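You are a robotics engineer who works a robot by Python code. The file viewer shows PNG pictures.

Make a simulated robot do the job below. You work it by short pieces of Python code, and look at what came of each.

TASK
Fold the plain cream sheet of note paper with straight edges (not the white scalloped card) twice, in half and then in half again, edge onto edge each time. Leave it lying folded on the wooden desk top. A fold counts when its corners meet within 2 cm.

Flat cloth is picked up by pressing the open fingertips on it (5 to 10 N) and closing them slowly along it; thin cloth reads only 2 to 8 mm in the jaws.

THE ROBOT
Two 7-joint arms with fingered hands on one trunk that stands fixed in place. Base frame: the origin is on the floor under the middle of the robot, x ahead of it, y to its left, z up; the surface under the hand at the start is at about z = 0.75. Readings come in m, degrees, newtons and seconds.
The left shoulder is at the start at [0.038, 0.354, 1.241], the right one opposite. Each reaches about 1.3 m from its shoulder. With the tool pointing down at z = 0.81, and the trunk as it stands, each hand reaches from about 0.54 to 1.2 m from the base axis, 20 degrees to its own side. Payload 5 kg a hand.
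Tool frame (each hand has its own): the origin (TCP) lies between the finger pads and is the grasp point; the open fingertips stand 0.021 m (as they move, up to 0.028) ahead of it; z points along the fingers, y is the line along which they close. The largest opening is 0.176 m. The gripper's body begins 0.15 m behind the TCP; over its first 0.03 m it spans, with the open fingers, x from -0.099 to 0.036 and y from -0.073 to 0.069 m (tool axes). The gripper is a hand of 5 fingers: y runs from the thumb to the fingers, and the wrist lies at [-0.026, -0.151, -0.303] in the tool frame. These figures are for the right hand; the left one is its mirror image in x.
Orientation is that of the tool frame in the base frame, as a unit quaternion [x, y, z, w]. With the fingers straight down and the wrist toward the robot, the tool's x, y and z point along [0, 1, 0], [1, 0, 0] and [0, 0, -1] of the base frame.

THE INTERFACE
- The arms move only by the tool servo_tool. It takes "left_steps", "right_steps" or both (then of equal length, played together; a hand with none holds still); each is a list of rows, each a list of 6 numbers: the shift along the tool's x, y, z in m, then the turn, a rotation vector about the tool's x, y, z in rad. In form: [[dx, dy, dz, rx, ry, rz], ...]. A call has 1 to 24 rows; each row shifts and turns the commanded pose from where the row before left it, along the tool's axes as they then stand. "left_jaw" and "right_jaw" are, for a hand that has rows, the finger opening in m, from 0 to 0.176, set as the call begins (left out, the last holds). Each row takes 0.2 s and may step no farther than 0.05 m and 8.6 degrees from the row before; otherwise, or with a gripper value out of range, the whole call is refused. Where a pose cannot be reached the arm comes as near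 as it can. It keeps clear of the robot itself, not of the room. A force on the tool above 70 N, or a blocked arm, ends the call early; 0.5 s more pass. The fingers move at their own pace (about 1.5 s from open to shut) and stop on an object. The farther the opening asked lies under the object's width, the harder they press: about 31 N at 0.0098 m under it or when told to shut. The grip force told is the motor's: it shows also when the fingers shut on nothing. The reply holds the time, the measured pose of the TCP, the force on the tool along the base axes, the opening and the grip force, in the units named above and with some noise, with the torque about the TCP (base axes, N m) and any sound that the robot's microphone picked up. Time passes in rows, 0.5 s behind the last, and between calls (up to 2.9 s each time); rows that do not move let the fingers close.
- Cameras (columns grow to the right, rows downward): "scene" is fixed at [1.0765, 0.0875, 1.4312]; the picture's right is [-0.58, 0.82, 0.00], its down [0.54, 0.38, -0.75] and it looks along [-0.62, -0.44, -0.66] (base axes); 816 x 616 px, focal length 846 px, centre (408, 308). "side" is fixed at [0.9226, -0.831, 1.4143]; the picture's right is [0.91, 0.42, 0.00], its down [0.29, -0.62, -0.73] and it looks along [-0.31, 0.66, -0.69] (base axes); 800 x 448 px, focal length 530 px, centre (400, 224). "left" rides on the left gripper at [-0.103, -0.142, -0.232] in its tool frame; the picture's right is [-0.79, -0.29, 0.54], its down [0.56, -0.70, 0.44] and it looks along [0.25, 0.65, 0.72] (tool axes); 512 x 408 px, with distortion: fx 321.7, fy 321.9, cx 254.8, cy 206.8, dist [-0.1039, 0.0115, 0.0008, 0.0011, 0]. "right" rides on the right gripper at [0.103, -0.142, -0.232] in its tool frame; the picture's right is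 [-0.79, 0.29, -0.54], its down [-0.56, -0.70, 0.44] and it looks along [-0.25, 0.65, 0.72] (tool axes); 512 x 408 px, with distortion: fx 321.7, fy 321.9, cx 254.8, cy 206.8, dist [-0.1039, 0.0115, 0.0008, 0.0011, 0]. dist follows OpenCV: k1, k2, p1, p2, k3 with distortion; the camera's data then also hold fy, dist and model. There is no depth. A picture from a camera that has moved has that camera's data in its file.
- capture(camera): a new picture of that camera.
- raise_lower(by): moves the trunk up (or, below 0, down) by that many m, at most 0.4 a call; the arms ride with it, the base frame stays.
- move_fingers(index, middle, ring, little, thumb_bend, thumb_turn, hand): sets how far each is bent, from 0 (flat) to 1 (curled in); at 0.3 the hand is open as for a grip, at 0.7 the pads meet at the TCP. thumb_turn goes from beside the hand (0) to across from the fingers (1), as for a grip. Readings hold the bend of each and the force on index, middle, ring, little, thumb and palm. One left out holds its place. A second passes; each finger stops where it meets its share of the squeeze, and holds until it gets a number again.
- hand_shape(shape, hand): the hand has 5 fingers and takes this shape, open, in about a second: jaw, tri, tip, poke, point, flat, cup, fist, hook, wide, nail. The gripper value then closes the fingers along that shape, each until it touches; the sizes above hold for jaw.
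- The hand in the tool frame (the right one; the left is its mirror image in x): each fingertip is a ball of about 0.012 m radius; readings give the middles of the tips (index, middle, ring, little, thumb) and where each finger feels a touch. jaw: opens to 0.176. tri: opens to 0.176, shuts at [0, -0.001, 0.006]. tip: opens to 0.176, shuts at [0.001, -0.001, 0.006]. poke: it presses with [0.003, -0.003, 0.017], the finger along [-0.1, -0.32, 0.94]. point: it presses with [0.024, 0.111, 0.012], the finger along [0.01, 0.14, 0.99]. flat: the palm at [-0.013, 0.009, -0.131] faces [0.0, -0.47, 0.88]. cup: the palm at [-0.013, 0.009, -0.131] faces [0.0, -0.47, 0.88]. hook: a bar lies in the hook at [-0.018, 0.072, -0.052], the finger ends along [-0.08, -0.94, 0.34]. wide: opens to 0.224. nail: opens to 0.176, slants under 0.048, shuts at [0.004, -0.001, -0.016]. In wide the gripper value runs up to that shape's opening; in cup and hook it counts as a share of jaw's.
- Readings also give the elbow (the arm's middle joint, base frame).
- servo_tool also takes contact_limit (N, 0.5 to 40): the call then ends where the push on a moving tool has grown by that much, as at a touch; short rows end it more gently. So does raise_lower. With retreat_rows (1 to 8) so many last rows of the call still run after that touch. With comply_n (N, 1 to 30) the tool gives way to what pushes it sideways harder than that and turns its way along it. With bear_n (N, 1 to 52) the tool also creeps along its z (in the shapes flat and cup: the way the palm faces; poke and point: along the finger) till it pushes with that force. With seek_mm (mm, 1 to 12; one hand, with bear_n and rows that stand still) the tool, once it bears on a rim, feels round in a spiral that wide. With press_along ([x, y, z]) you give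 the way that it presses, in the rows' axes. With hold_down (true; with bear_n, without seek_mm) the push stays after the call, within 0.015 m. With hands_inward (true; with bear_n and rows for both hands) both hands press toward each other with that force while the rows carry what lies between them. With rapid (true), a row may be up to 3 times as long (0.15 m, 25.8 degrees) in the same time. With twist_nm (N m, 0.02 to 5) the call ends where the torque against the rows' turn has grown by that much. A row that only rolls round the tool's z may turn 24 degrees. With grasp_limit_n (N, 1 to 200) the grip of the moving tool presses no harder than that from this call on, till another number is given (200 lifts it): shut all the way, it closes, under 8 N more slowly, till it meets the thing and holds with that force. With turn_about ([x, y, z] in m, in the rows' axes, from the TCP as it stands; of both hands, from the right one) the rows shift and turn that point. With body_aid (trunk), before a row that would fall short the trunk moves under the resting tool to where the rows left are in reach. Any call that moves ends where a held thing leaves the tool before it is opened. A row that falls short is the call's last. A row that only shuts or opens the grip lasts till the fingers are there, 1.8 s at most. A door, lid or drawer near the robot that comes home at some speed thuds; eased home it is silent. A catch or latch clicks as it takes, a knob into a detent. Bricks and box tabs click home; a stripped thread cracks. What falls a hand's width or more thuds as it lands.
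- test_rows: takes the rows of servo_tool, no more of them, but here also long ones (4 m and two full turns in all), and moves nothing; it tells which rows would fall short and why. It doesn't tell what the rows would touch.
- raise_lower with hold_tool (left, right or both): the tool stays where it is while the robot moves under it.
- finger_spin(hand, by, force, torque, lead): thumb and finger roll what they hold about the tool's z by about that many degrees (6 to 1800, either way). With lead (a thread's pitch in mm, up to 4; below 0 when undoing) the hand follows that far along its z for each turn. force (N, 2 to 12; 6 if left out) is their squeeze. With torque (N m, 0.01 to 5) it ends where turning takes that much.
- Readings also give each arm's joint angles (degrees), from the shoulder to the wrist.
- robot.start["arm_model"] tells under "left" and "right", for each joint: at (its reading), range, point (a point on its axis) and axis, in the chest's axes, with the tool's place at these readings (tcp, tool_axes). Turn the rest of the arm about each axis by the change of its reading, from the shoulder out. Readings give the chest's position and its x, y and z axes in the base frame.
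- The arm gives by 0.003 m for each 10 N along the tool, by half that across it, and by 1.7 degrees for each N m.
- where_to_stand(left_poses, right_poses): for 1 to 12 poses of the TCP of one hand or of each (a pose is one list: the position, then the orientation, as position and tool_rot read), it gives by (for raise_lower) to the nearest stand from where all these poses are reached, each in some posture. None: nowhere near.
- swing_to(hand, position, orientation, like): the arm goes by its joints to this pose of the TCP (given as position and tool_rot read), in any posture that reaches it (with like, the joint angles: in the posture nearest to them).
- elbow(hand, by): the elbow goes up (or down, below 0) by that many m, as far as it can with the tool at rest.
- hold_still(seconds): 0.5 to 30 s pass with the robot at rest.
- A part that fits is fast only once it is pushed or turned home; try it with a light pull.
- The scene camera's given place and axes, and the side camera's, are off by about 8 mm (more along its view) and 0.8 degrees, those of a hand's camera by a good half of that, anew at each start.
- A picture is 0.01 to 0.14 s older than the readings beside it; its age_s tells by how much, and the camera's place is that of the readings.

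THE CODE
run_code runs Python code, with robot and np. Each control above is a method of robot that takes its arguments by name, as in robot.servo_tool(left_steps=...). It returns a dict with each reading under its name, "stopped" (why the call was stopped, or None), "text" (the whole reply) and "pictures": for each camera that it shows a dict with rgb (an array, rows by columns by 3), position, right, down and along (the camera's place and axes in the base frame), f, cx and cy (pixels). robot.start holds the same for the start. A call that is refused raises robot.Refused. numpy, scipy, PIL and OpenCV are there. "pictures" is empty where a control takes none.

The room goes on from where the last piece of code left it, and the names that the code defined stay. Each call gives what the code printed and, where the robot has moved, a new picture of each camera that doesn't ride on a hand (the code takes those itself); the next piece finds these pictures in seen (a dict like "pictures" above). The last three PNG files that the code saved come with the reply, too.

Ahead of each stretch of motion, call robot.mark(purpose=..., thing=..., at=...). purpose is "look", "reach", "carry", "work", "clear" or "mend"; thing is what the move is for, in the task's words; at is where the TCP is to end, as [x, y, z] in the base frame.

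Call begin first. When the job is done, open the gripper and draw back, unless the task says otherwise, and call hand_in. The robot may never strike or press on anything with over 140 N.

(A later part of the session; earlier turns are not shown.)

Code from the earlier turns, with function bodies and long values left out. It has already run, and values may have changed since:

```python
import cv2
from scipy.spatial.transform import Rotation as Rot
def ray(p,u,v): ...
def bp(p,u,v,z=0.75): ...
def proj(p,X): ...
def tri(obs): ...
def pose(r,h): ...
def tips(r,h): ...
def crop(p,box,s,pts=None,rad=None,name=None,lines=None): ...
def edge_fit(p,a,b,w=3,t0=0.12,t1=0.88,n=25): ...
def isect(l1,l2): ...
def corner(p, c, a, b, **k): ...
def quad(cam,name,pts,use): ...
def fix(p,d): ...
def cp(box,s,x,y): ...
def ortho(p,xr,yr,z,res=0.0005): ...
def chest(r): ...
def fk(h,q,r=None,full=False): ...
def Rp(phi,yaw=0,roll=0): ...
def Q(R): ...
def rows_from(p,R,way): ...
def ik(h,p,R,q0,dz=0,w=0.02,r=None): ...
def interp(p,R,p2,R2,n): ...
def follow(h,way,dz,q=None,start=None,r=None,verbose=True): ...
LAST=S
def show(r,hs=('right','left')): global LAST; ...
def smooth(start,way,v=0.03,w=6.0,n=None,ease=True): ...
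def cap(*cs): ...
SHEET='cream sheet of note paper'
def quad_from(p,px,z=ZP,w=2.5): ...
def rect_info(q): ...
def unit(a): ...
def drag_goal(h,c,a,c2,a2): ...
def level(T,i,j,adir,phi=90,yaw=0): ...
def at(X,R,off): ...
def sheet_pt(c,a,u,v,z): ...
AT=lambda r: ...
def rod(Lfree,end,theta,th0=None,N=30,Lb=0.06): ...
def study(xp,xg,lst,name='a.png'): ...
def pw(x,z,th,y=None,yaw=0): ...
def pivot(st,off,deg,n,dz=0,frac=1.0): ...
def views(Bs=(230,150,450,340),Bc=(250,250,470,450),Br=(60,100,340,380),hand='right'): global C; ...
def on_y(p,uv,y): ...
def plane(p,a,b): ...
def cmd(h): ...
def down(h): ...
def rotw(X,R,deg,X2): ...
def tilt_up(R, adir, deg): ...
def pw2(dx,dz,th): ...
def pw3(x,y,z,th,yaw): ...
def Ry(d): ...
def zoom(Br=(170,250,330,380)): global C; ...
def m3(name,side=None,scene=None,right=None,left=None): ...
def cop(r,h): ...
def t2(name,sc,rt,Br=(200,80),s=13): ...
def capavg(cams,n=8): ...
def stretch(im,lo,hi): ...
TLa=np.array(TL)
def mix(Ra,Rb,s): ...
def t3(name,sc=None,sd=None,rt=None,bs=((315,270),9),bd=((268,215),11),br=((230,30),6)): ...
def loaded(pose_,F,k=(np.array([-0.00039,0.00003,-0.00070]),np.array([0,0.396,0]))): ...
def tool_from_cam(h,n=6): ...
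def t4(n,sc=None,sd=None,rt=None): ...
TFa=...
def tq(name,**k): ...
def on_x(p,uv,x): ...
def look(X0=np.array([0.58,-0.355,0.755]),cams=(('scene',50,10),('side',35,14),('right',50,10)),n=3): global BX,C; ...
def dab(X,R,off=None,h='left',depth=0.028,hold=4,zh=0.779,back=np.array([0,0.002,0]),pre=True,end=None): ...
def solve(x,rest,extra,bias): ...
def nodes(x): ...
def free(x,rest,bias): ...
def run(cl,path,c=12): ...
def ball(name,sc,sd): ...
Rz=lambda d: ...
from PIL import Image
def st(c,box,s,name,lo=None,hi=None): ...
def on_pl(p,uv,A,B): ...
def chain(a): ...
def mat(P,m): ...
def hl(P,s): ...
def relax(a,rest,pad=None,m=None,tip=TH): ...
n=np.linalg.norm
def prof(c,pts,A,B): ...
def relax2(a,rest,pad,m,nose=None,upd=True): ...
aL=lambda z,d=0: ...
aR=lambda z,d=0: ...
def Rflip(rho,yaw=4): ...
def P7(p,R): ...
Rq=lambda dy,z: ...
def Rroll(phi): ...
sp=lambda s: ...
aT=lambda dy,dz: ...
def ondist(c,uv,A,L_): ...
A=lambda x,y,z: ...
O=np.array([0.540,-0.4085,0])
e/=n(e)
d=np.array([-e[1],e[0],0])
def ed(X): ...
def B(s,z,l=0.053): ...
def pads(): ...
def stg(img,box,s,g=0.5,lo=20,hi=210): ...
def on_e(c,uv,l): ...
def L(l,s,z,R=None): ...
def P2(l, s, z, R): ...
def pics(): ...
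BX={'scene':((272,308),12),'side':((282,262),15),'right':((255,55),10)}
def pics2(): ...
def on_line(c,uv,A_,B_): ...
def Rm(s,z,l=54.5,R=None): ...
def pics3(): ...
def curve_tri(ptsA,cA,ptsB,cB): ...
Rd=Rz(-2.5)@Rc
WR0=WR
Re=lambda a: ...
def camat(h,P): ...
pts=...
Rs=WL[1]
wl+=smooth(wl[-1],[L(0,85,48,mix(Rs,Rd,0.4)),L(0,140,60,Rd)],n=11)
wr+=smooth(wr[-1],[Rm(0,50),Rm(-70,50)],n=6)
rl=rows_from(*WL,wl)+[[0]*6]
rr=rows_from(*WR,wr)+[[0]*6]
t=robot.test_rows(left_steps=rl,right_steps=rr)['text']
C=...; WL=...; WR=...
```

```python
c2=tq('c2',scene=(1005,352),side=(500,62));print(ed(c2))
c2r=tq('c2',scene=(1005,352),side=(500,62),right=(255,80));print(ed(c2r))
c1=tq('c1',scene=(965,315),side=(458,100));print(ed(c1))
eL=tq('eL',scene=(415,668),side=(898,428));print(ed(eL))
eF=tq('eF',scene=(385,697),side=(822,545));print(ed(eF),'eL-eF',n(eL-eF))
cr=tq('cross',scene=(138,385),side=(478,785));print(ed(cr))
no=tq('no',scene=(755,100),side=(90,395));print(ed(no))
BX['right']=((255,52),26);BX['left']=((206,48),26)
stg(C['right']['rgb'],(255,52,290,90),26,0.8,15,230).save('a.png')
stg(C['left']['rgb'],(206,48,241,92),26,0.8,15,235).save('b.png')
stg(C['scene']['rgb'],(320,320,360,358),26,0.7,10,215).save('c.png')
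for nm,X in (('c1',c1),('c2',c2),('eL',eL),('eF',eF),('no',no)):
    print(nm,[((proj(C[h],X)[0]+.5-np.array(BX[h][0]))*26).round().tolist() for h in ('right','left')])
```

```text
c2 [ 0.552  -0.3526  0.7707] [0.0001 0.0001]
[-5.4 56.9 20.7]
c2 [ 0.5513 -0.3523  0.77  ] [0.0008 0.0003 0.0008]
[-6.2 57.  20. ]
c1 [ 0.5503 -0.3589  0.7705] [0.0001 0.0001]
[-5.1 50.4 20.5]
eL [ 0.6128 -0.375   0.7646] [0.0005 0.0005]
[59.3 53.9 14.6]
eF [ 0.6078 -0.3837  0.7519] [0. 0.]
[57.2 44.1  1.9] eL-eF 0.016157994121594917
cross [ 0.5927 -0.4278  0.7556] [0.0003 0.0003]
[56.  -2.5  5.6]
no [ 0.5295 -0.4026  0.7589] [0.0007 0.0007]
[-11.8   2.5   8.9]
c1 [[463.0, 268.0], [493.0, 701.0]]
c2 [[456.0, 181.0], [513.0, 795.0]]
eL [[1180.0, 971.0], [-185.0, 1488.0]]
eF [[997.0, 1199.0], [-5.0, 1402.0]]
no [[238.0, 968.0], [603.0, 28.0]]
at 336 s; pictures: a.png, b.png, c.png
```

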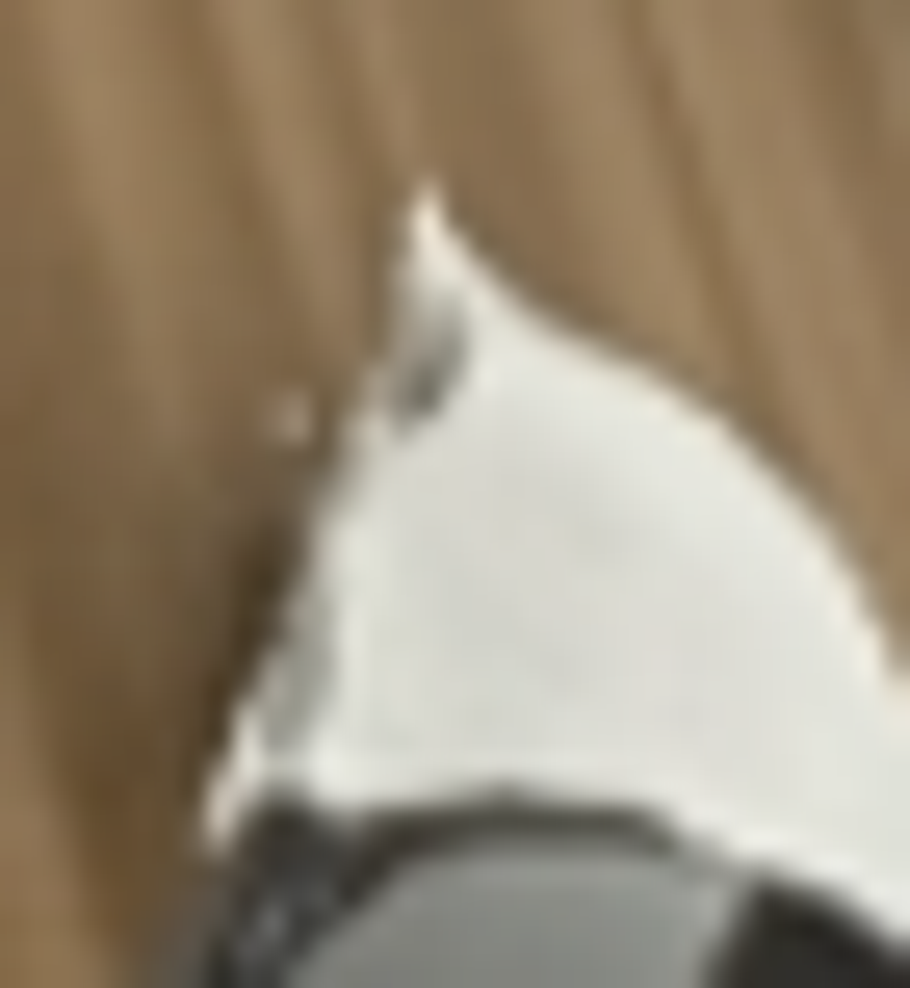

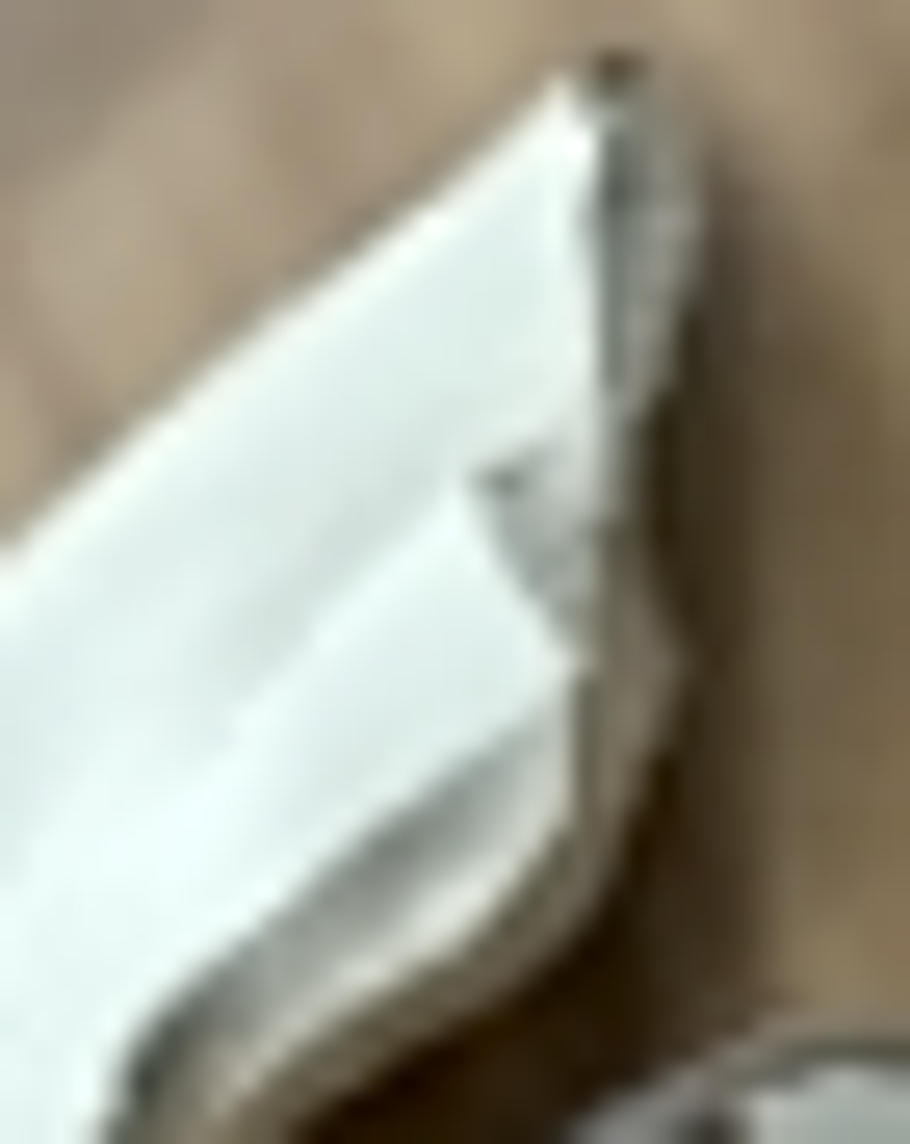

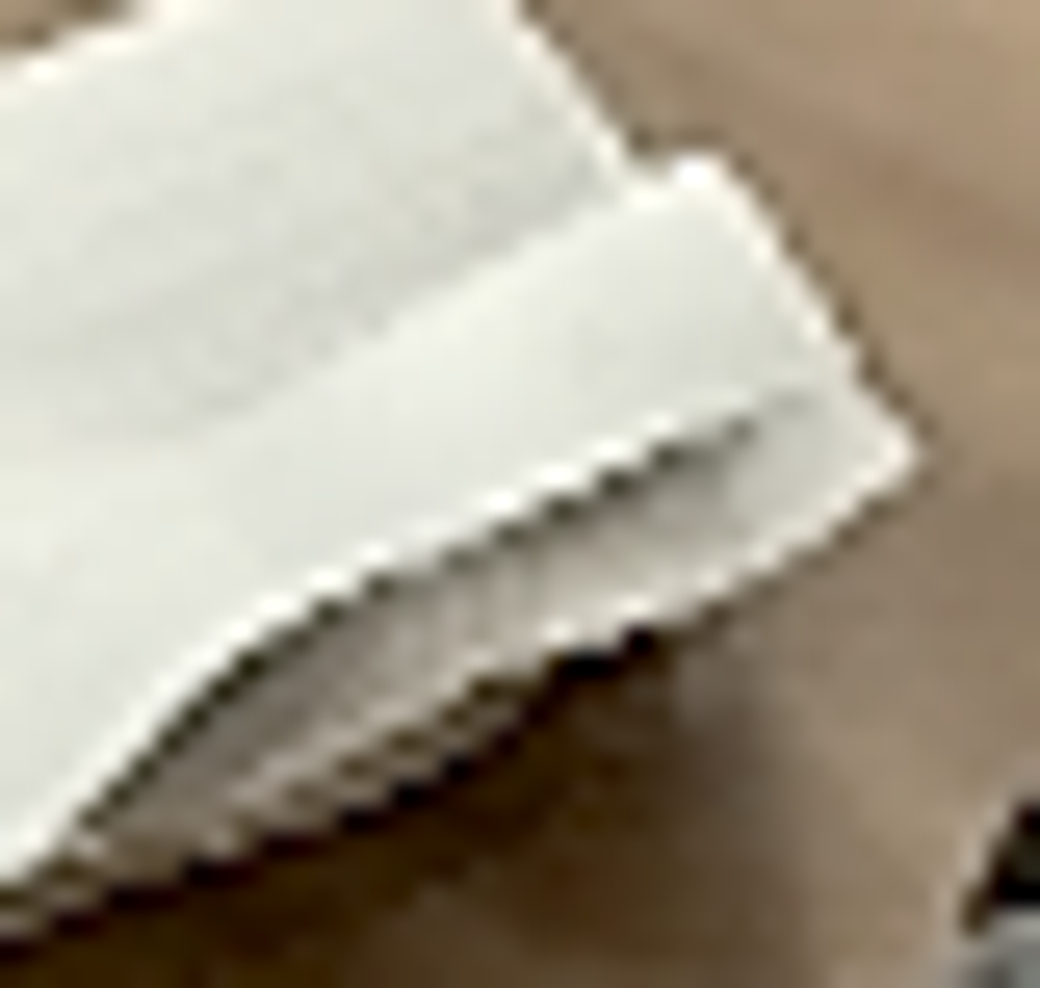

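```python
for off in [((28,3),(-72,15)),((28,3),(-62,-5)),((28,3),(-85,36))]:
    c3=tq('c3',right=(290+off[0][0],410+off[0][1]),left=(690+off[1][0],660+off[1][1]));print(ed(c3),'c1',n(c1-c3).round(4),'c2',n(c2-c3).round(4))
for z in (0.751,0.754,0.757,0.76):
    print(z,'right',ed(bp(C['right'],*cp(*BX['right'],318,413),z)),'left',ed(bp(C['left'],*cp(*BX['left'],618,675),z)),'left2',ed(bp(C['left'],*cp(*BX['left'],530,900),z)))
print('in scene',((proj(C['scene'],c3)[0]+.5-np.array([320,320]))*26).round())
print(ed(C['left']['position']),ed(C['right']['position']))
stg(C['left']['rgb'],(206,55,246,100),22,1.0,30,140).save('b.png')
stg(C['right']['rgb'],(255,52,290,90),26,1.0,50,170).save('a.png')
stg(C['scene']['rgb'],(305,330,360,368),20,1.0,20,140).save('c.png')
```

```text
c3 [ 0.5472 -0.3631  0.762 ] [0.0002 0.0002]
[-6.8 45.5 12. ] c1 0.01 c2 0.0145
c3 [ 0.5464 -0.3636  0.7621] [0.0001 0.0001]
[-7.5 44.8 12.1] c1 0.0103 c2 0.015
c3 [ 0.5481 -0.3626  0.7619] [0.0006 0.0006]
[-6.1 46.2 11.9] c1 0.0096 c2 0.0139
0.751 right [ 5.2 66.7  1. ] left [ 2.5 32.5  1. ] left2 [11.6 41.2  1. ]
0.754 right [ 1.8 60.8  4. ] left [ 0.1 36.   4. ] left2 [ 9.1 44.6  4. ]
0.757 right [-1.6 54.9  7. ] left [-2.4 39.5  7. ] left2 [ 6.5 48.   7. ]
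0.76 right [-5. 49. 10.] left [-4.9 43.  10. ] left2 [ 3.9 51.4 10. ]
in scene [813. 453.]
[-222.6  350.9  274.7] [-213.8 -314.8  194.9]
at 336 s; pictures: b.png, a.png, c.png
```

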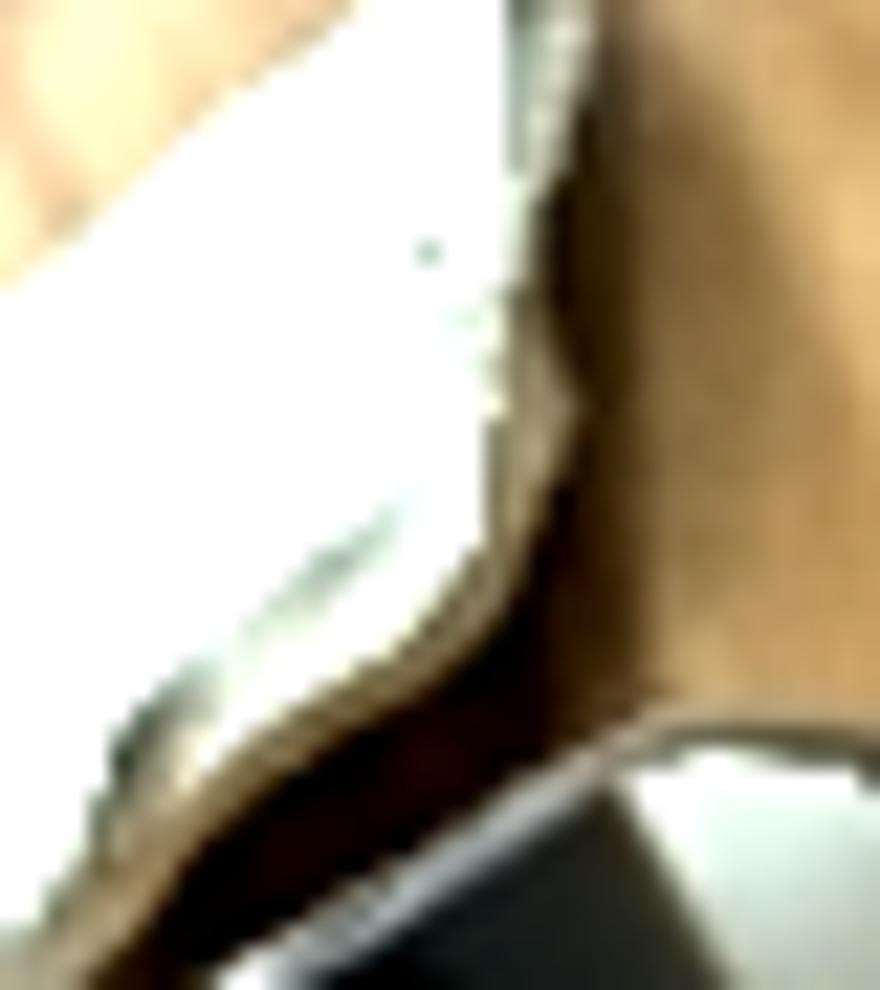

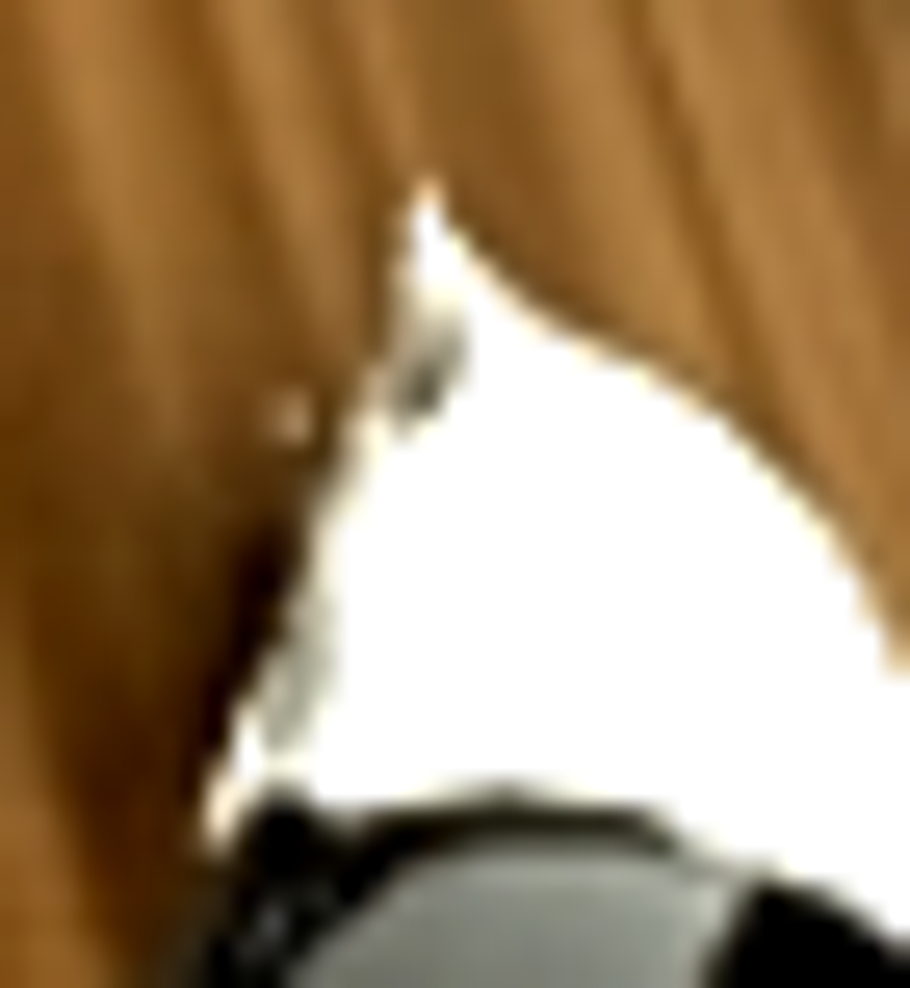

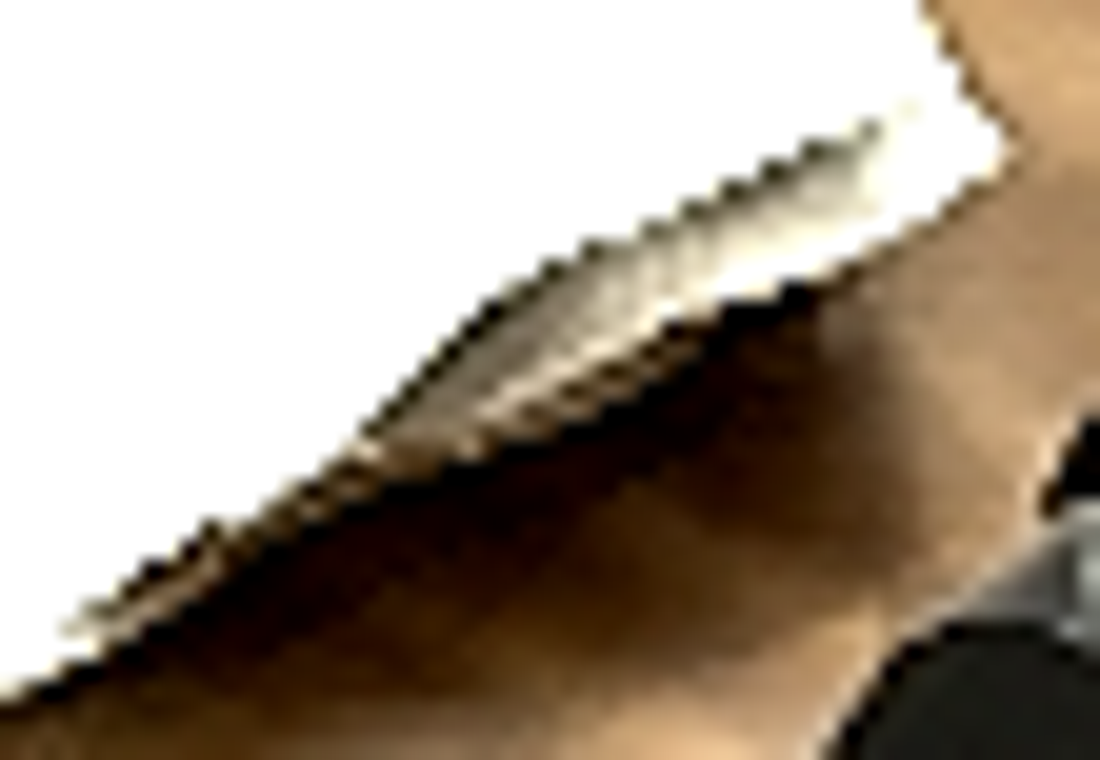

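```python
C=capavg(['scene','side','left','right'],30)
def g2(img,box,s,lo,hi,mode=Image.LANCZOS):
    im=img[box[1]:box[3],box[0]:box[2]].astype(float)
    im=np.clip((im-lo)/(hi-lo),0,1)*255
    return Image.fromarray(im.astype(np.uint8)).resize((im.shape[1]*s,im.shape[0]*s),mode)
g2(C['left']['rgb'],(200,50,245,105),18,20,150).save('a.png')
im=C['left']['rgb'].astype(float)
print(im[62:92,222:238,2].round().astype(int))
g2(C['right']['rgb'],(255,55,285,88),30,30,130).save('b.png')
```

```text
[[209 208 208 207 207 212 196 102 102  67  31  35  41  47  49  50]
 [204 203 204 207 210 206 186 124  93  36  30  33  39  47  50  51]
 [201 203 205 208 205 189 187 119  61  24  30  32  36  47  51  53]
 [201 204 197 177 158 171 176 113  56  23  30  31  35  46  50  53]
 [199 206 155 114 143 173 166 105  51  22  29  31  36  46  52  52]
 [208 223 181 142 147 156 148  98  50  23  28  30  35  47  50  53]
 [223 228 200 147 141 144 115  67  45  21  27  30  35  47  52  53]
 [224 221 219 166 134 127 125  65  51  27  26  29  35  48  53  54]
 [219 217 217 199 140 138 123  71  58  33  24  29  35  49  55  55]
 [215 213 213 214 190 131 103  71  69  42  25  29  35  48  56  56]
 [213 212 211 212 212 161 110  73  74  55  31  28  35  49  56  57]
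 [212 210 209 210 213 195 123  76  74  68  39  28  37  50  56  58]
 [210 208 206 208 205 170  81  75  77  60  32  31  37  49  56  57]
 [209 209 207 202 177 153  74  76  82  51  24  31  37  47  56  57]
 [211 207 190 159 154 152  70  75  72  39  24  31  37  47  56  58]
 [200 167 139 146 164 155  67  76  51  17  25  31  39  49  58  60]
 [155 126 136 151 169 156  68  75  43  14  24  30  39  49  59  60]
 [115 122 141 160 174 131  68  60  24  15  24  30  38  48  57  57]
 [117 132 152 170 156  74  66  51  15  18  23  29  37  49  60  59]
 [136 159 181 173  94  61  67  39  16  22  23  29  35  50  64  62]
 [169 194 188 110  60  67  59  21  17  24  27  28  36  51  65  65]
 [189 181 122  60  60  62  32  12  18  25  27  28  36  52  66  70]
 [161 118  65  61  57  34  12  13  17  24  29  32  37  53  69  76]
 [ 77  62  61  54  29  11  12  15  18  25  31  34  40  56  70  76]
 [ 54  57  45  24  12  13  14  15  17  24  32  41  44  51  65  78]
 [ 46  25  16  14  15  17  17  16  18  27  36  42  47  76  85  85]
 [ 10   9  15  19  17  17  19  17  21  31  39  65  86  81  69  65]
 [  8  13  18  20  20  18  16  20  29  59  87  79  77  82  85 119]
 [ 12  14  18  20  20  19  25  56  81  96  88  74 101 149 147 146]
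 [ 14  16  18  18  20  30  65  98 105  89  60  44  78 140 143 140]]
at 336 s; pictures: a.png, b.png
```

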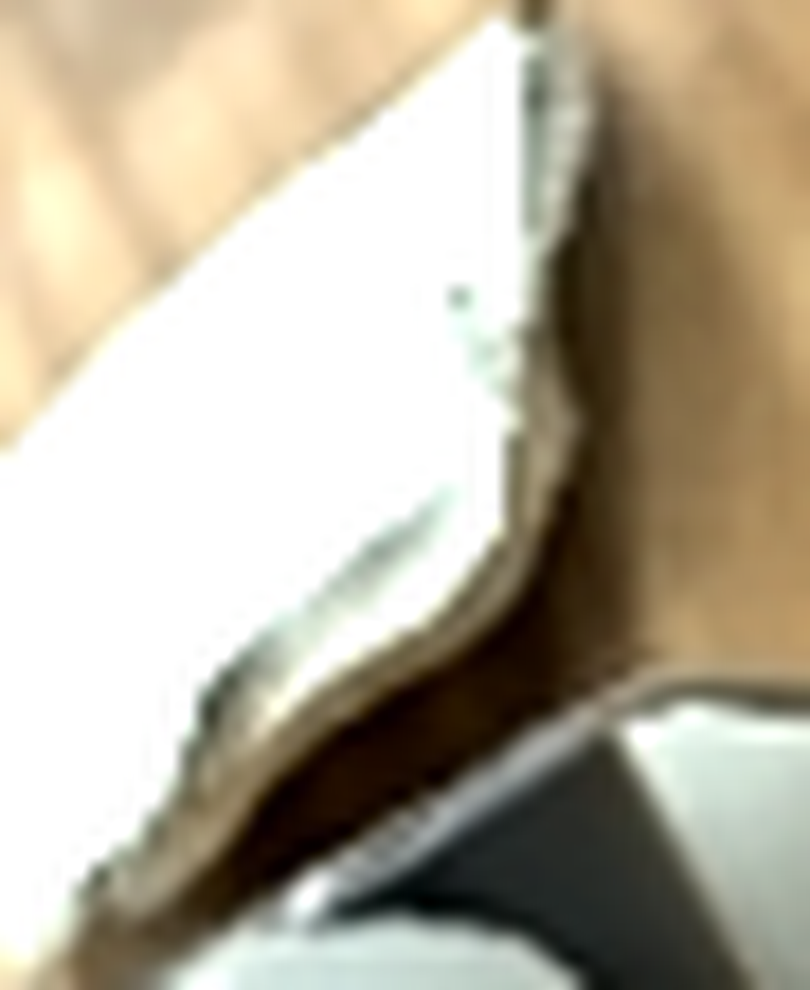

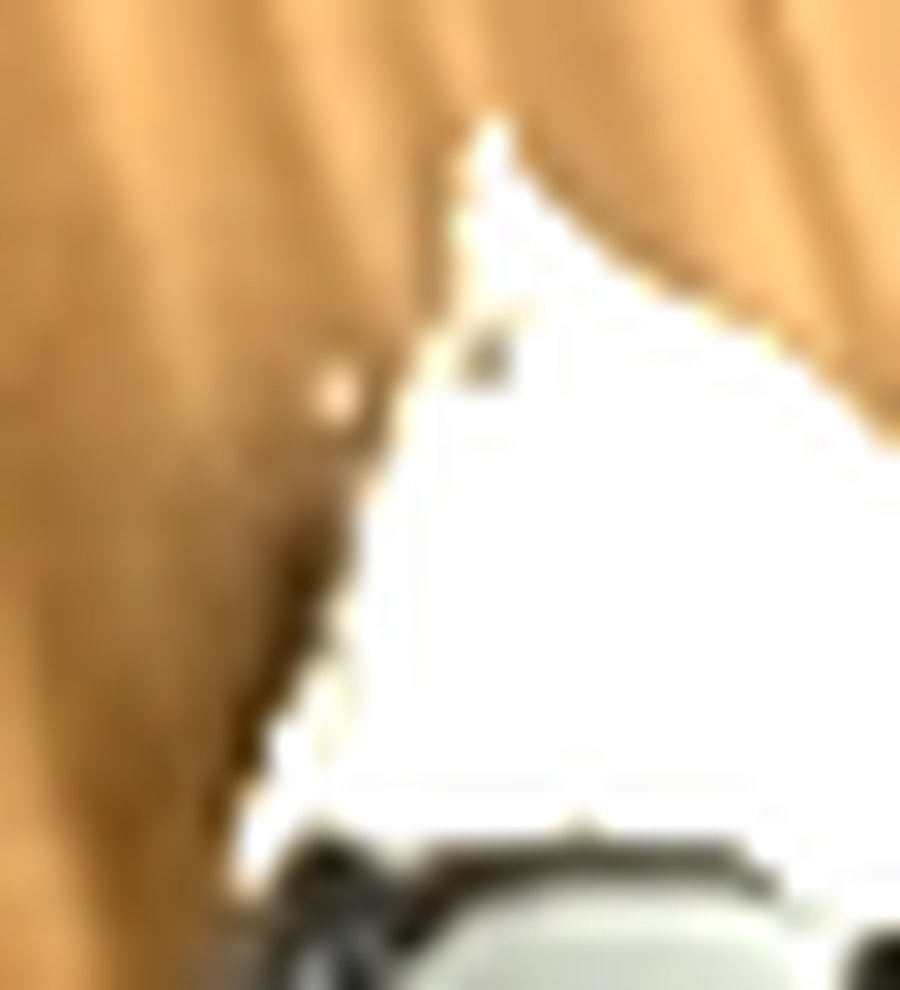

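```python
camL=np.array([-0.103,-0.142,-0.232]);wrL=np.array([0.026,-0.151,-0.303])
tgt=O+0.0*e+0.046*d+[0,0,0.758]
fd=Rd@(TLa[1]-np.array([0.013,0.009,-0.131]));print('finger dir',(fd/n(fd)).round(2))
ax=np.cross(fd,[0,0,1]);ax/=n(ax)
cands=[]
for al,yaw,P in [(25,0,(-150,190,110)),(35,0,(-150,180,75)),(40,0,(-140,170,65)),(35,10,(-160,160,70)),(35,-10,(-130,190,70)),(45,0,(-130,160,55)),(30,0,(-170,210,80))]:
    R=Rz(yaw)@Rot.from_rotvec(np.radians(al)*ax).as_matrix()@Rd
    Pc=O+P[0]/1000*e+P[1]/1000*d+[0,0,0.75+P[2]/1000];p=Pc-R@camL
    c=camat('left',(p,R))
    print(al,yaw,P,'px',proj(c,tgt)[0].round(),'eF px',proj(c,eF)[0].round(),'dist',n(Pc-tgt).round(3),'cam',Pc.round(3),'wrist',(p+R@wrL).round(3),'mid',(p+R@TLa[1]).round(3),'thumb',(p+R@TLa[4]).round(3),'little',(p+R@TLa[3]).round(3))
    rows=rows_from(*WL,[(p,R)])
    print('   ',robot.test_rows(left_steps=rows)['text'].split('\n')[0][:300])
    cands.append((p,R))
print(LAST['left_elbow'] if 'left_elbow' in LAST else [k for k in LAST])
```

```text
finger dir [ 0.21 -0.76 -0.61]
25 0 (-150, 190, 110) px [283. 170.] eF px [250. 204.] dist 0.232 cam [ 0.454 -0.182  0.86 ] wrist [ 0.544 -0.142  0.97 ] mid [ 0.661 -0.521  0.803] thumb [ 0.555 -0.441  0.793] little [ 0.719 -0.451  0.841]
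    every row is in reach
35 0 (-150, 180, 75) px [286. 189.] eF px [256. 225.] dist 0.212 cam [ 0.451 -0.192  0.825] wrist [ 0.536 -0.133  0.931] mid [ 0.66  -0.534  0.835] thumb [ 0.554 -0.457  0.807] little [ 0.716 -0.459  0.863]
    every row is in reach
40 0 (-140, 170, 65) px [301. 200.] eF px [269. 239.] dist 0.196 cam [ 0.458 -0.204  0.815] wrist [ 0.54  -0.137  0.917] mid [ 0.665 -0.545  0.859] thumb [ 0.561 -0.471  0.822] little [ 0.721 -0.467  0.882]
    every row is in reach
35 10 (-160, 160, 70) px [291. 169.] eF px [262. 200.] dist 0.206 cam [ 0.436 -0.208  0.82 ] wrist [ 0.509 -0.135  0.926] mid [ 0.7   -0.509  0.83 ] thumb [ 0.583 -0.452  0.802] little [ 0.742 -0.425  0.858]
    every row is in reach
35 -10 (-130, 190, 70) px [273. 205.] eF px [242. 250.] dist 0.204 cam [ 0.473 -0.188  0.82 ] wrist [ 0.567 -0.145  0.926] mid [ 0.619 -0.562  0.83 ] thumb [ 0.529 -0.468  0.802] little [ 0.687 -0.497  0.858]
    every row is in reach
45 0 (-130, 160, 55) px [314. 212.] eF px [281. 253.] dist 0.179 cam [ 0.464 -0.217  0.805] wrist [ 0.544 -0.141  0.903] mid [ 0.67  -0.552  0.882] thumb [ 0.567 -0.481  0.836] little [ 0.725 -0.473  0.9  ]
    every row is in reach
30 0 (-170, 210, 80) px [261. 161.] eF px [236. 196.] dist 0.247 cam [ 0.441 -0.157  0.83 ] wrist [ 0.529 -0.108  0.938] mid [ 0.649 -0.499  0.806] thumb [ 0.544 -0.42   0.787] little [ 0.706 -0.426  0.84 ]
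    every row is in reach
[0.4324, 0.437, 1.1699]
at 336 s; pictures: scene, side
```

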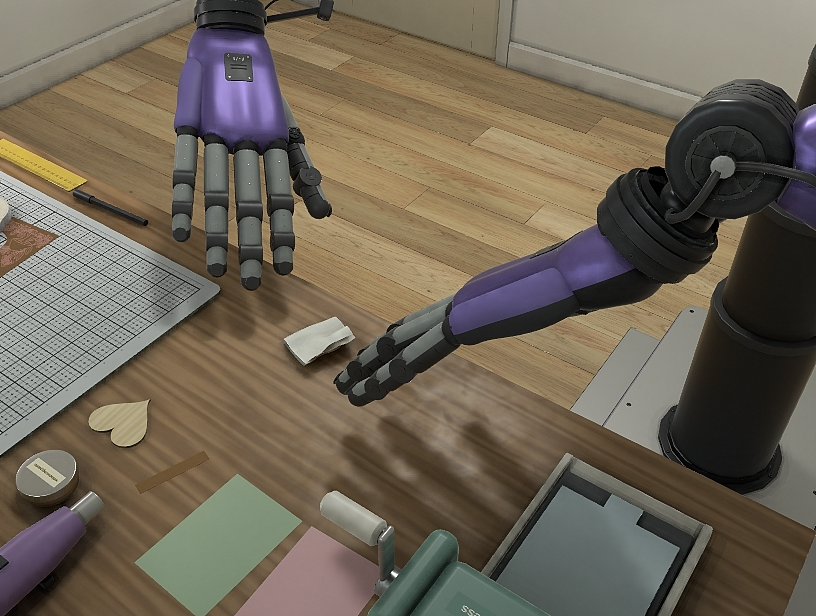

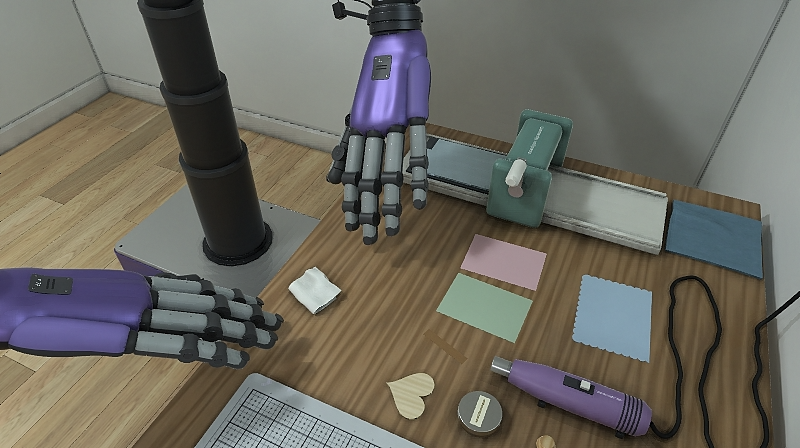

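```python
PL=cands[2]
N_=14
tt=np.arange(1,N_+1)/N_;tt=0.5*tt+0.5*(tt*tt*(3-2*tt))
X0=WL[0]+WL[1]@TLa[1];X1=PL[0]+PL[1]@TLa[1]
wl=[at(X0+(X1-X0)*s+np.array([0,0,0.015*np.sin(np.pi*s)]),mix(WL[1],PL[1],s),TLa[1]) for s in tt]
PR=(WR[0]+np.array([-0.02,-0.17,0.13]),WR[1])
wr=smooth(WR,[PR],n=9)+[PR]*(N_-9)
for a,b in zip(wl,wr):
    TL_=a[0]+TLa@a[1].T;TR_=b[0]+TFa@b[1].T
    print(TL_[:,2].min().round(3),(a[0]+a[1]@camL).round(3),min(n(x-y) for x in TL_ for y in TR_).round(3))
rl=rows_from(*WL,wl)+[[0]*6];rr=rows_from(*WR,wr)+[[0]*6]
t=robot.test_rows(left_steps=rl,right_steps=rr)['text'];print(t)
if t.startswith('every row is in reach'):
    robot.mark(purpose='look',thing=SHEET,at=[float(v) for v in wl[-1][0]])
    r=show(robot.servo_tool(left_steps=rl,right_steps=rr));WL=wl[-1];WR=wr[-1]
    Cold=C;BXold=dict(BX)
    C=capavg(['scene','side','left'],10)
    Image.fromarray(C['left']['rgb'].astype(np.uint8)).resize((1024,816)).save('a.png')
    uv=proj(C['left'],O+0.022*e+0.04*d+[0,0,0.76])[0];B0=(int(uv[0])-65,int(uv[1])-65);BX['left']=(B0,8);print(B0)
    stg(C['left']['rgb'],(*B0,B0[0]+130,B0[1]+130),8,0.7,10,230).save('b.png')
```

```text
0.813 [ 0.432 -0.014  1.018] 0.211
0.818 [ 0.433 -0.021  1.01 ] 0.216
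0.823 [ 0.433 -0.029  1.   ] 0.221
0.828 [ 0.434 -0.04   0.988] 0.226
0.833 [ 0.435 -0.053  0.974] 0.232
0.837 [ 0.437 -0.068  0.958] 0.236
0.841 [ 0.439 -0.085  0.94 ] 0.239
0.843 [ 0.441 -0.103  0.92 ] 0.239
0.842 [ 0.444 -0.122  0.899] 0.236
0.837 [ 0.447 -0.141  0.879] 0.218
0.833 [ 0.45  -0.159  0.859] 0.202
0.828 [ 0.453 -0.177  0.841] 0.189
0.825 [ 0.456 -0.192  0.826] 0.179
0.822 [ 0.458 -0.204  0.815] 0.171
every row is in reach
left fingertips at the last pose, as now bent (base frame): [[0.628, -0.535, 0.842], [0.668, -0.545, 0.858], [0.697, -0.52, 0.872], [0.722, -0.466, 0.88], [0.563, -0.471, 0.821]]
right fingertips at the last pose, as now bent (base frame): [[0.509, -0.65, 0.929], [0.552, -0.662, 0.928], [0.57, -0.697, 0.943], [0.57, -0.75, 0.97], [0.421, -0.667, 0.954]]
t 340.0 stopped None
right [ 0.424  -0.7973  0.8814] z [ 0.178 -0.086 -0.98 ] y [0.641 0.766 0.049] F [-0.1, -0.1, 1.1] w 0.0001 g 0.1 ff [0.1, 0.0, 0.0, 0.0, 0.0, 0.0]
   tips [[0.5086, -0.6513, 0.9274], [0.5512, -0.6644, 0.9274], [0.5699, -0.6993, 0.9421], [0.5699, -0.7512, 0.9691], [0.4201, -0.6687, 0.9527]] bend [0.0, 0.0, 0.0, 0.0, 0.7, 0.0] q [-39.3, 48.5, 42.7, 102.5, 93.8, -67.2, -76.5]
left [ 0.6604 -0.4004  0.7362] z [ 0.458 -0.402 -0.793] y [ 0.032 -0.884  0.467] F [-0.7, -0.2, 0.2] w 0.1682 g 0.0 ff [0.0, 0.0, 0.0, 0.0, 0.0, 0.1]
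   tips [[0.6294, -0.5375, 0.8411], [0.6687, -0.5464, 0.858], [0.6976, -0.5206, 0.8712], [0.7227, -0.4674, 0.8791], [0.563, -0.472, 0.8197]] bend [0.0, 0.0, 0.0, 0.02, 0.7, 0.0] q [39.1, -7.0, -79.9, 58.1, 25.5, -6.8, -12.8]
["left joints allow a turn about the tool's z of: [40.0, -20.0]", "right joints allow a turn about the tool's z of: [350.0, -150.0]"]
(217, 142)
at 340 s; pictures: scene, side, a.png, b.png
```

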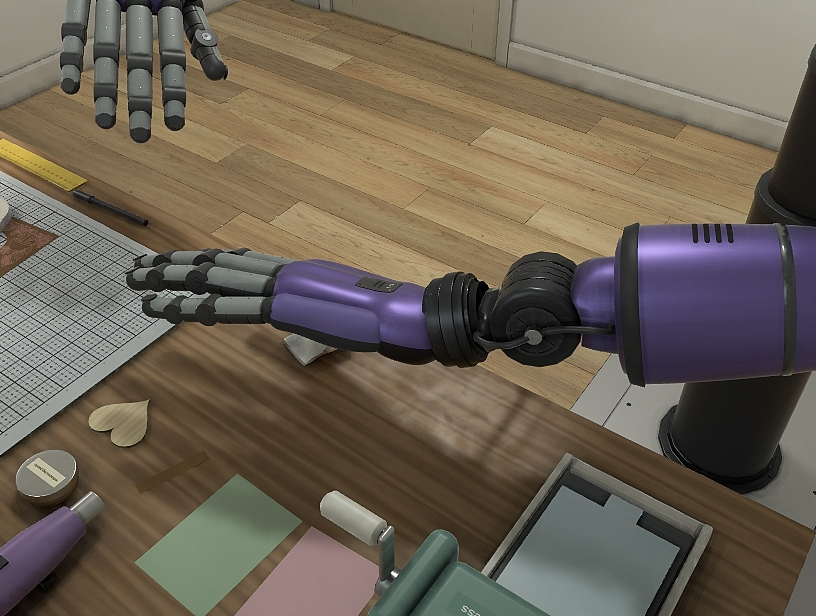

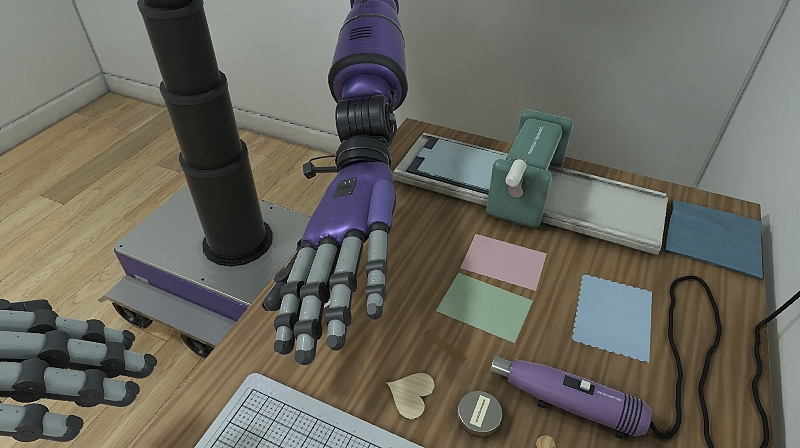

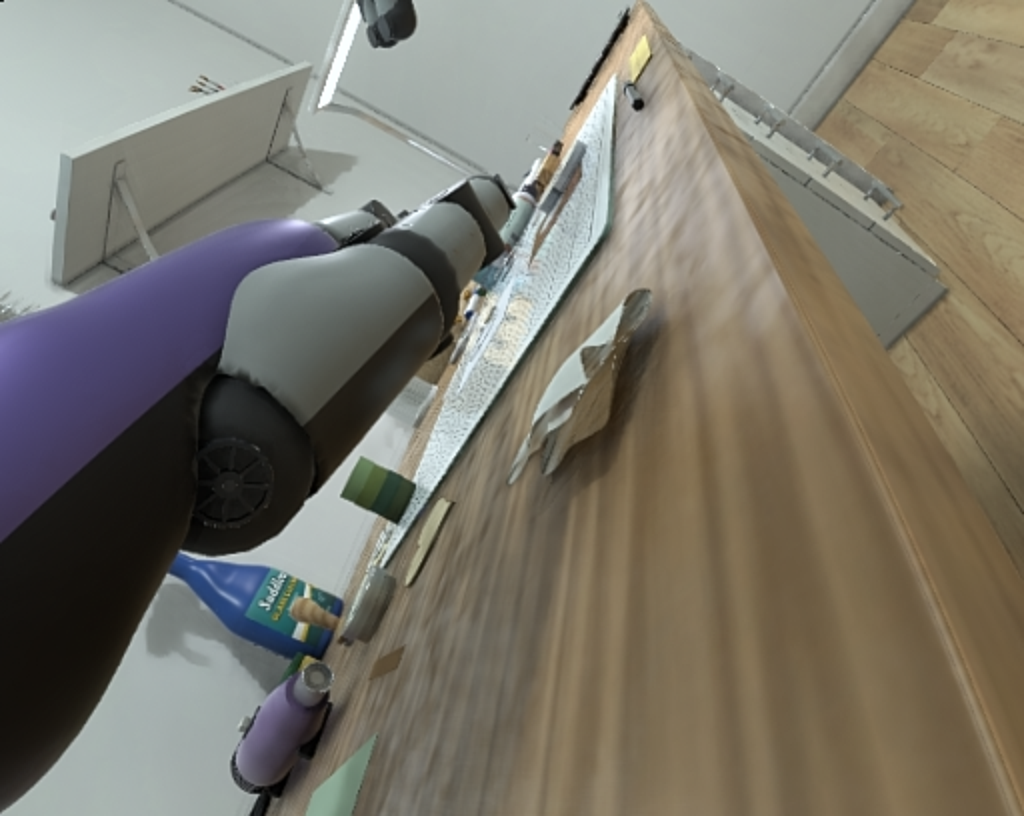

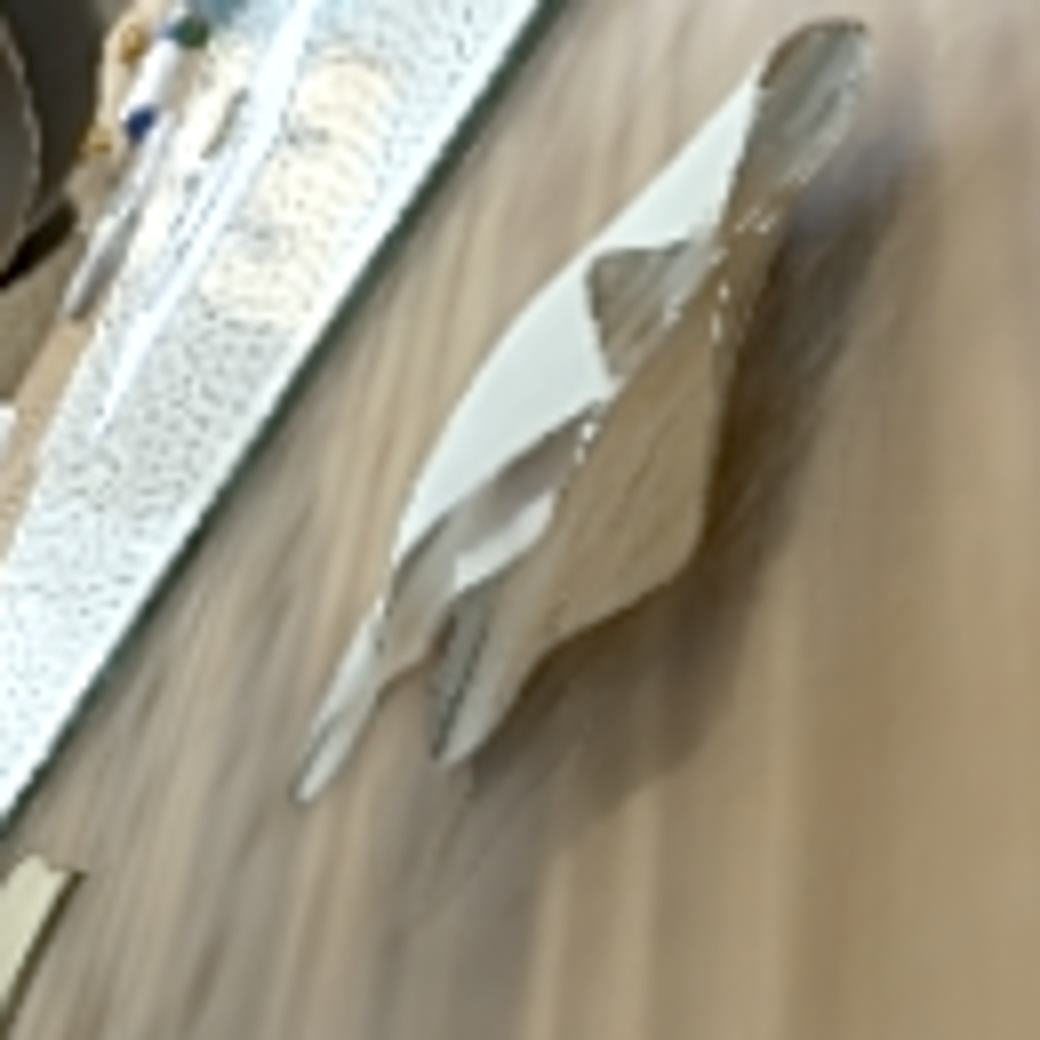

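```python
from PIL import ImageDraw
C=capavg(['left'],30)|{k:C[k] for k in ('scene','side')}
c3=O+(-0.0068)*e+0.0455*d+[0,0,0.762]
cl=C['left']
# virtual upright camera
ctr=O+0.010*e+0.040*d+[0,0,0.762]
al_=ctr-np.array(cl['position']);al_/=n(al_);rt=np.cross(al_,[0,0,1]);rt/=n(rt);dn=np.cross(al_,rt)
Fv=3000;W_,H_=1400,560
uu,vv=np.meshgrid(np.arange(W_),np.arange(H_))
rays=al_+((uu-W_/2)/Fv)[...,None]*rt+((vv-H_/2)/Fv)[...,None]*dn
px=proj(cl,np.array(cl['position'])+rays.reshape(-1,3)).reshape(H_,W_,2).astype(np.float32)
im=cv2.remap(cl['rgb'].astype(np.float32),px[...,0],px[...,1],cv2.INTER_CUBIC)
V={'position':np.array(cl['position']),'right':rt,'down':dn,'along':al_,'f':Fv,'cx':W_/2,'cy':H_/2}
a=Image.fromarray((np.clip((im-10)/200,0,1)**0.8*255).astype(np.uint8));a.save('a.png')
dr=ImageDraw.Draw(a)
for nm,X in (('c1',c1),('c2',c2),('c3',c3),('eL',eL),('eF',eF),('no',no)):
    u,v=proj(V,X)[0];dr.ellipse((u-4,v-4,u+4,v+4),outline='red');dr.text((u+6,v),nm,fill='red');print(nm,round(u),round(v))
a.save('b.png')
Image.fromarray((np.clip((im-35)/90,0,1)*255).astype(np.uint8)).save('c.png')
```

```text
c1 736 220
c2 659 233
c3 811 344
eL 142 158
eF 270 300
no 1297 293
at 340 s; pictures: a.png, b.png, c.png
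```

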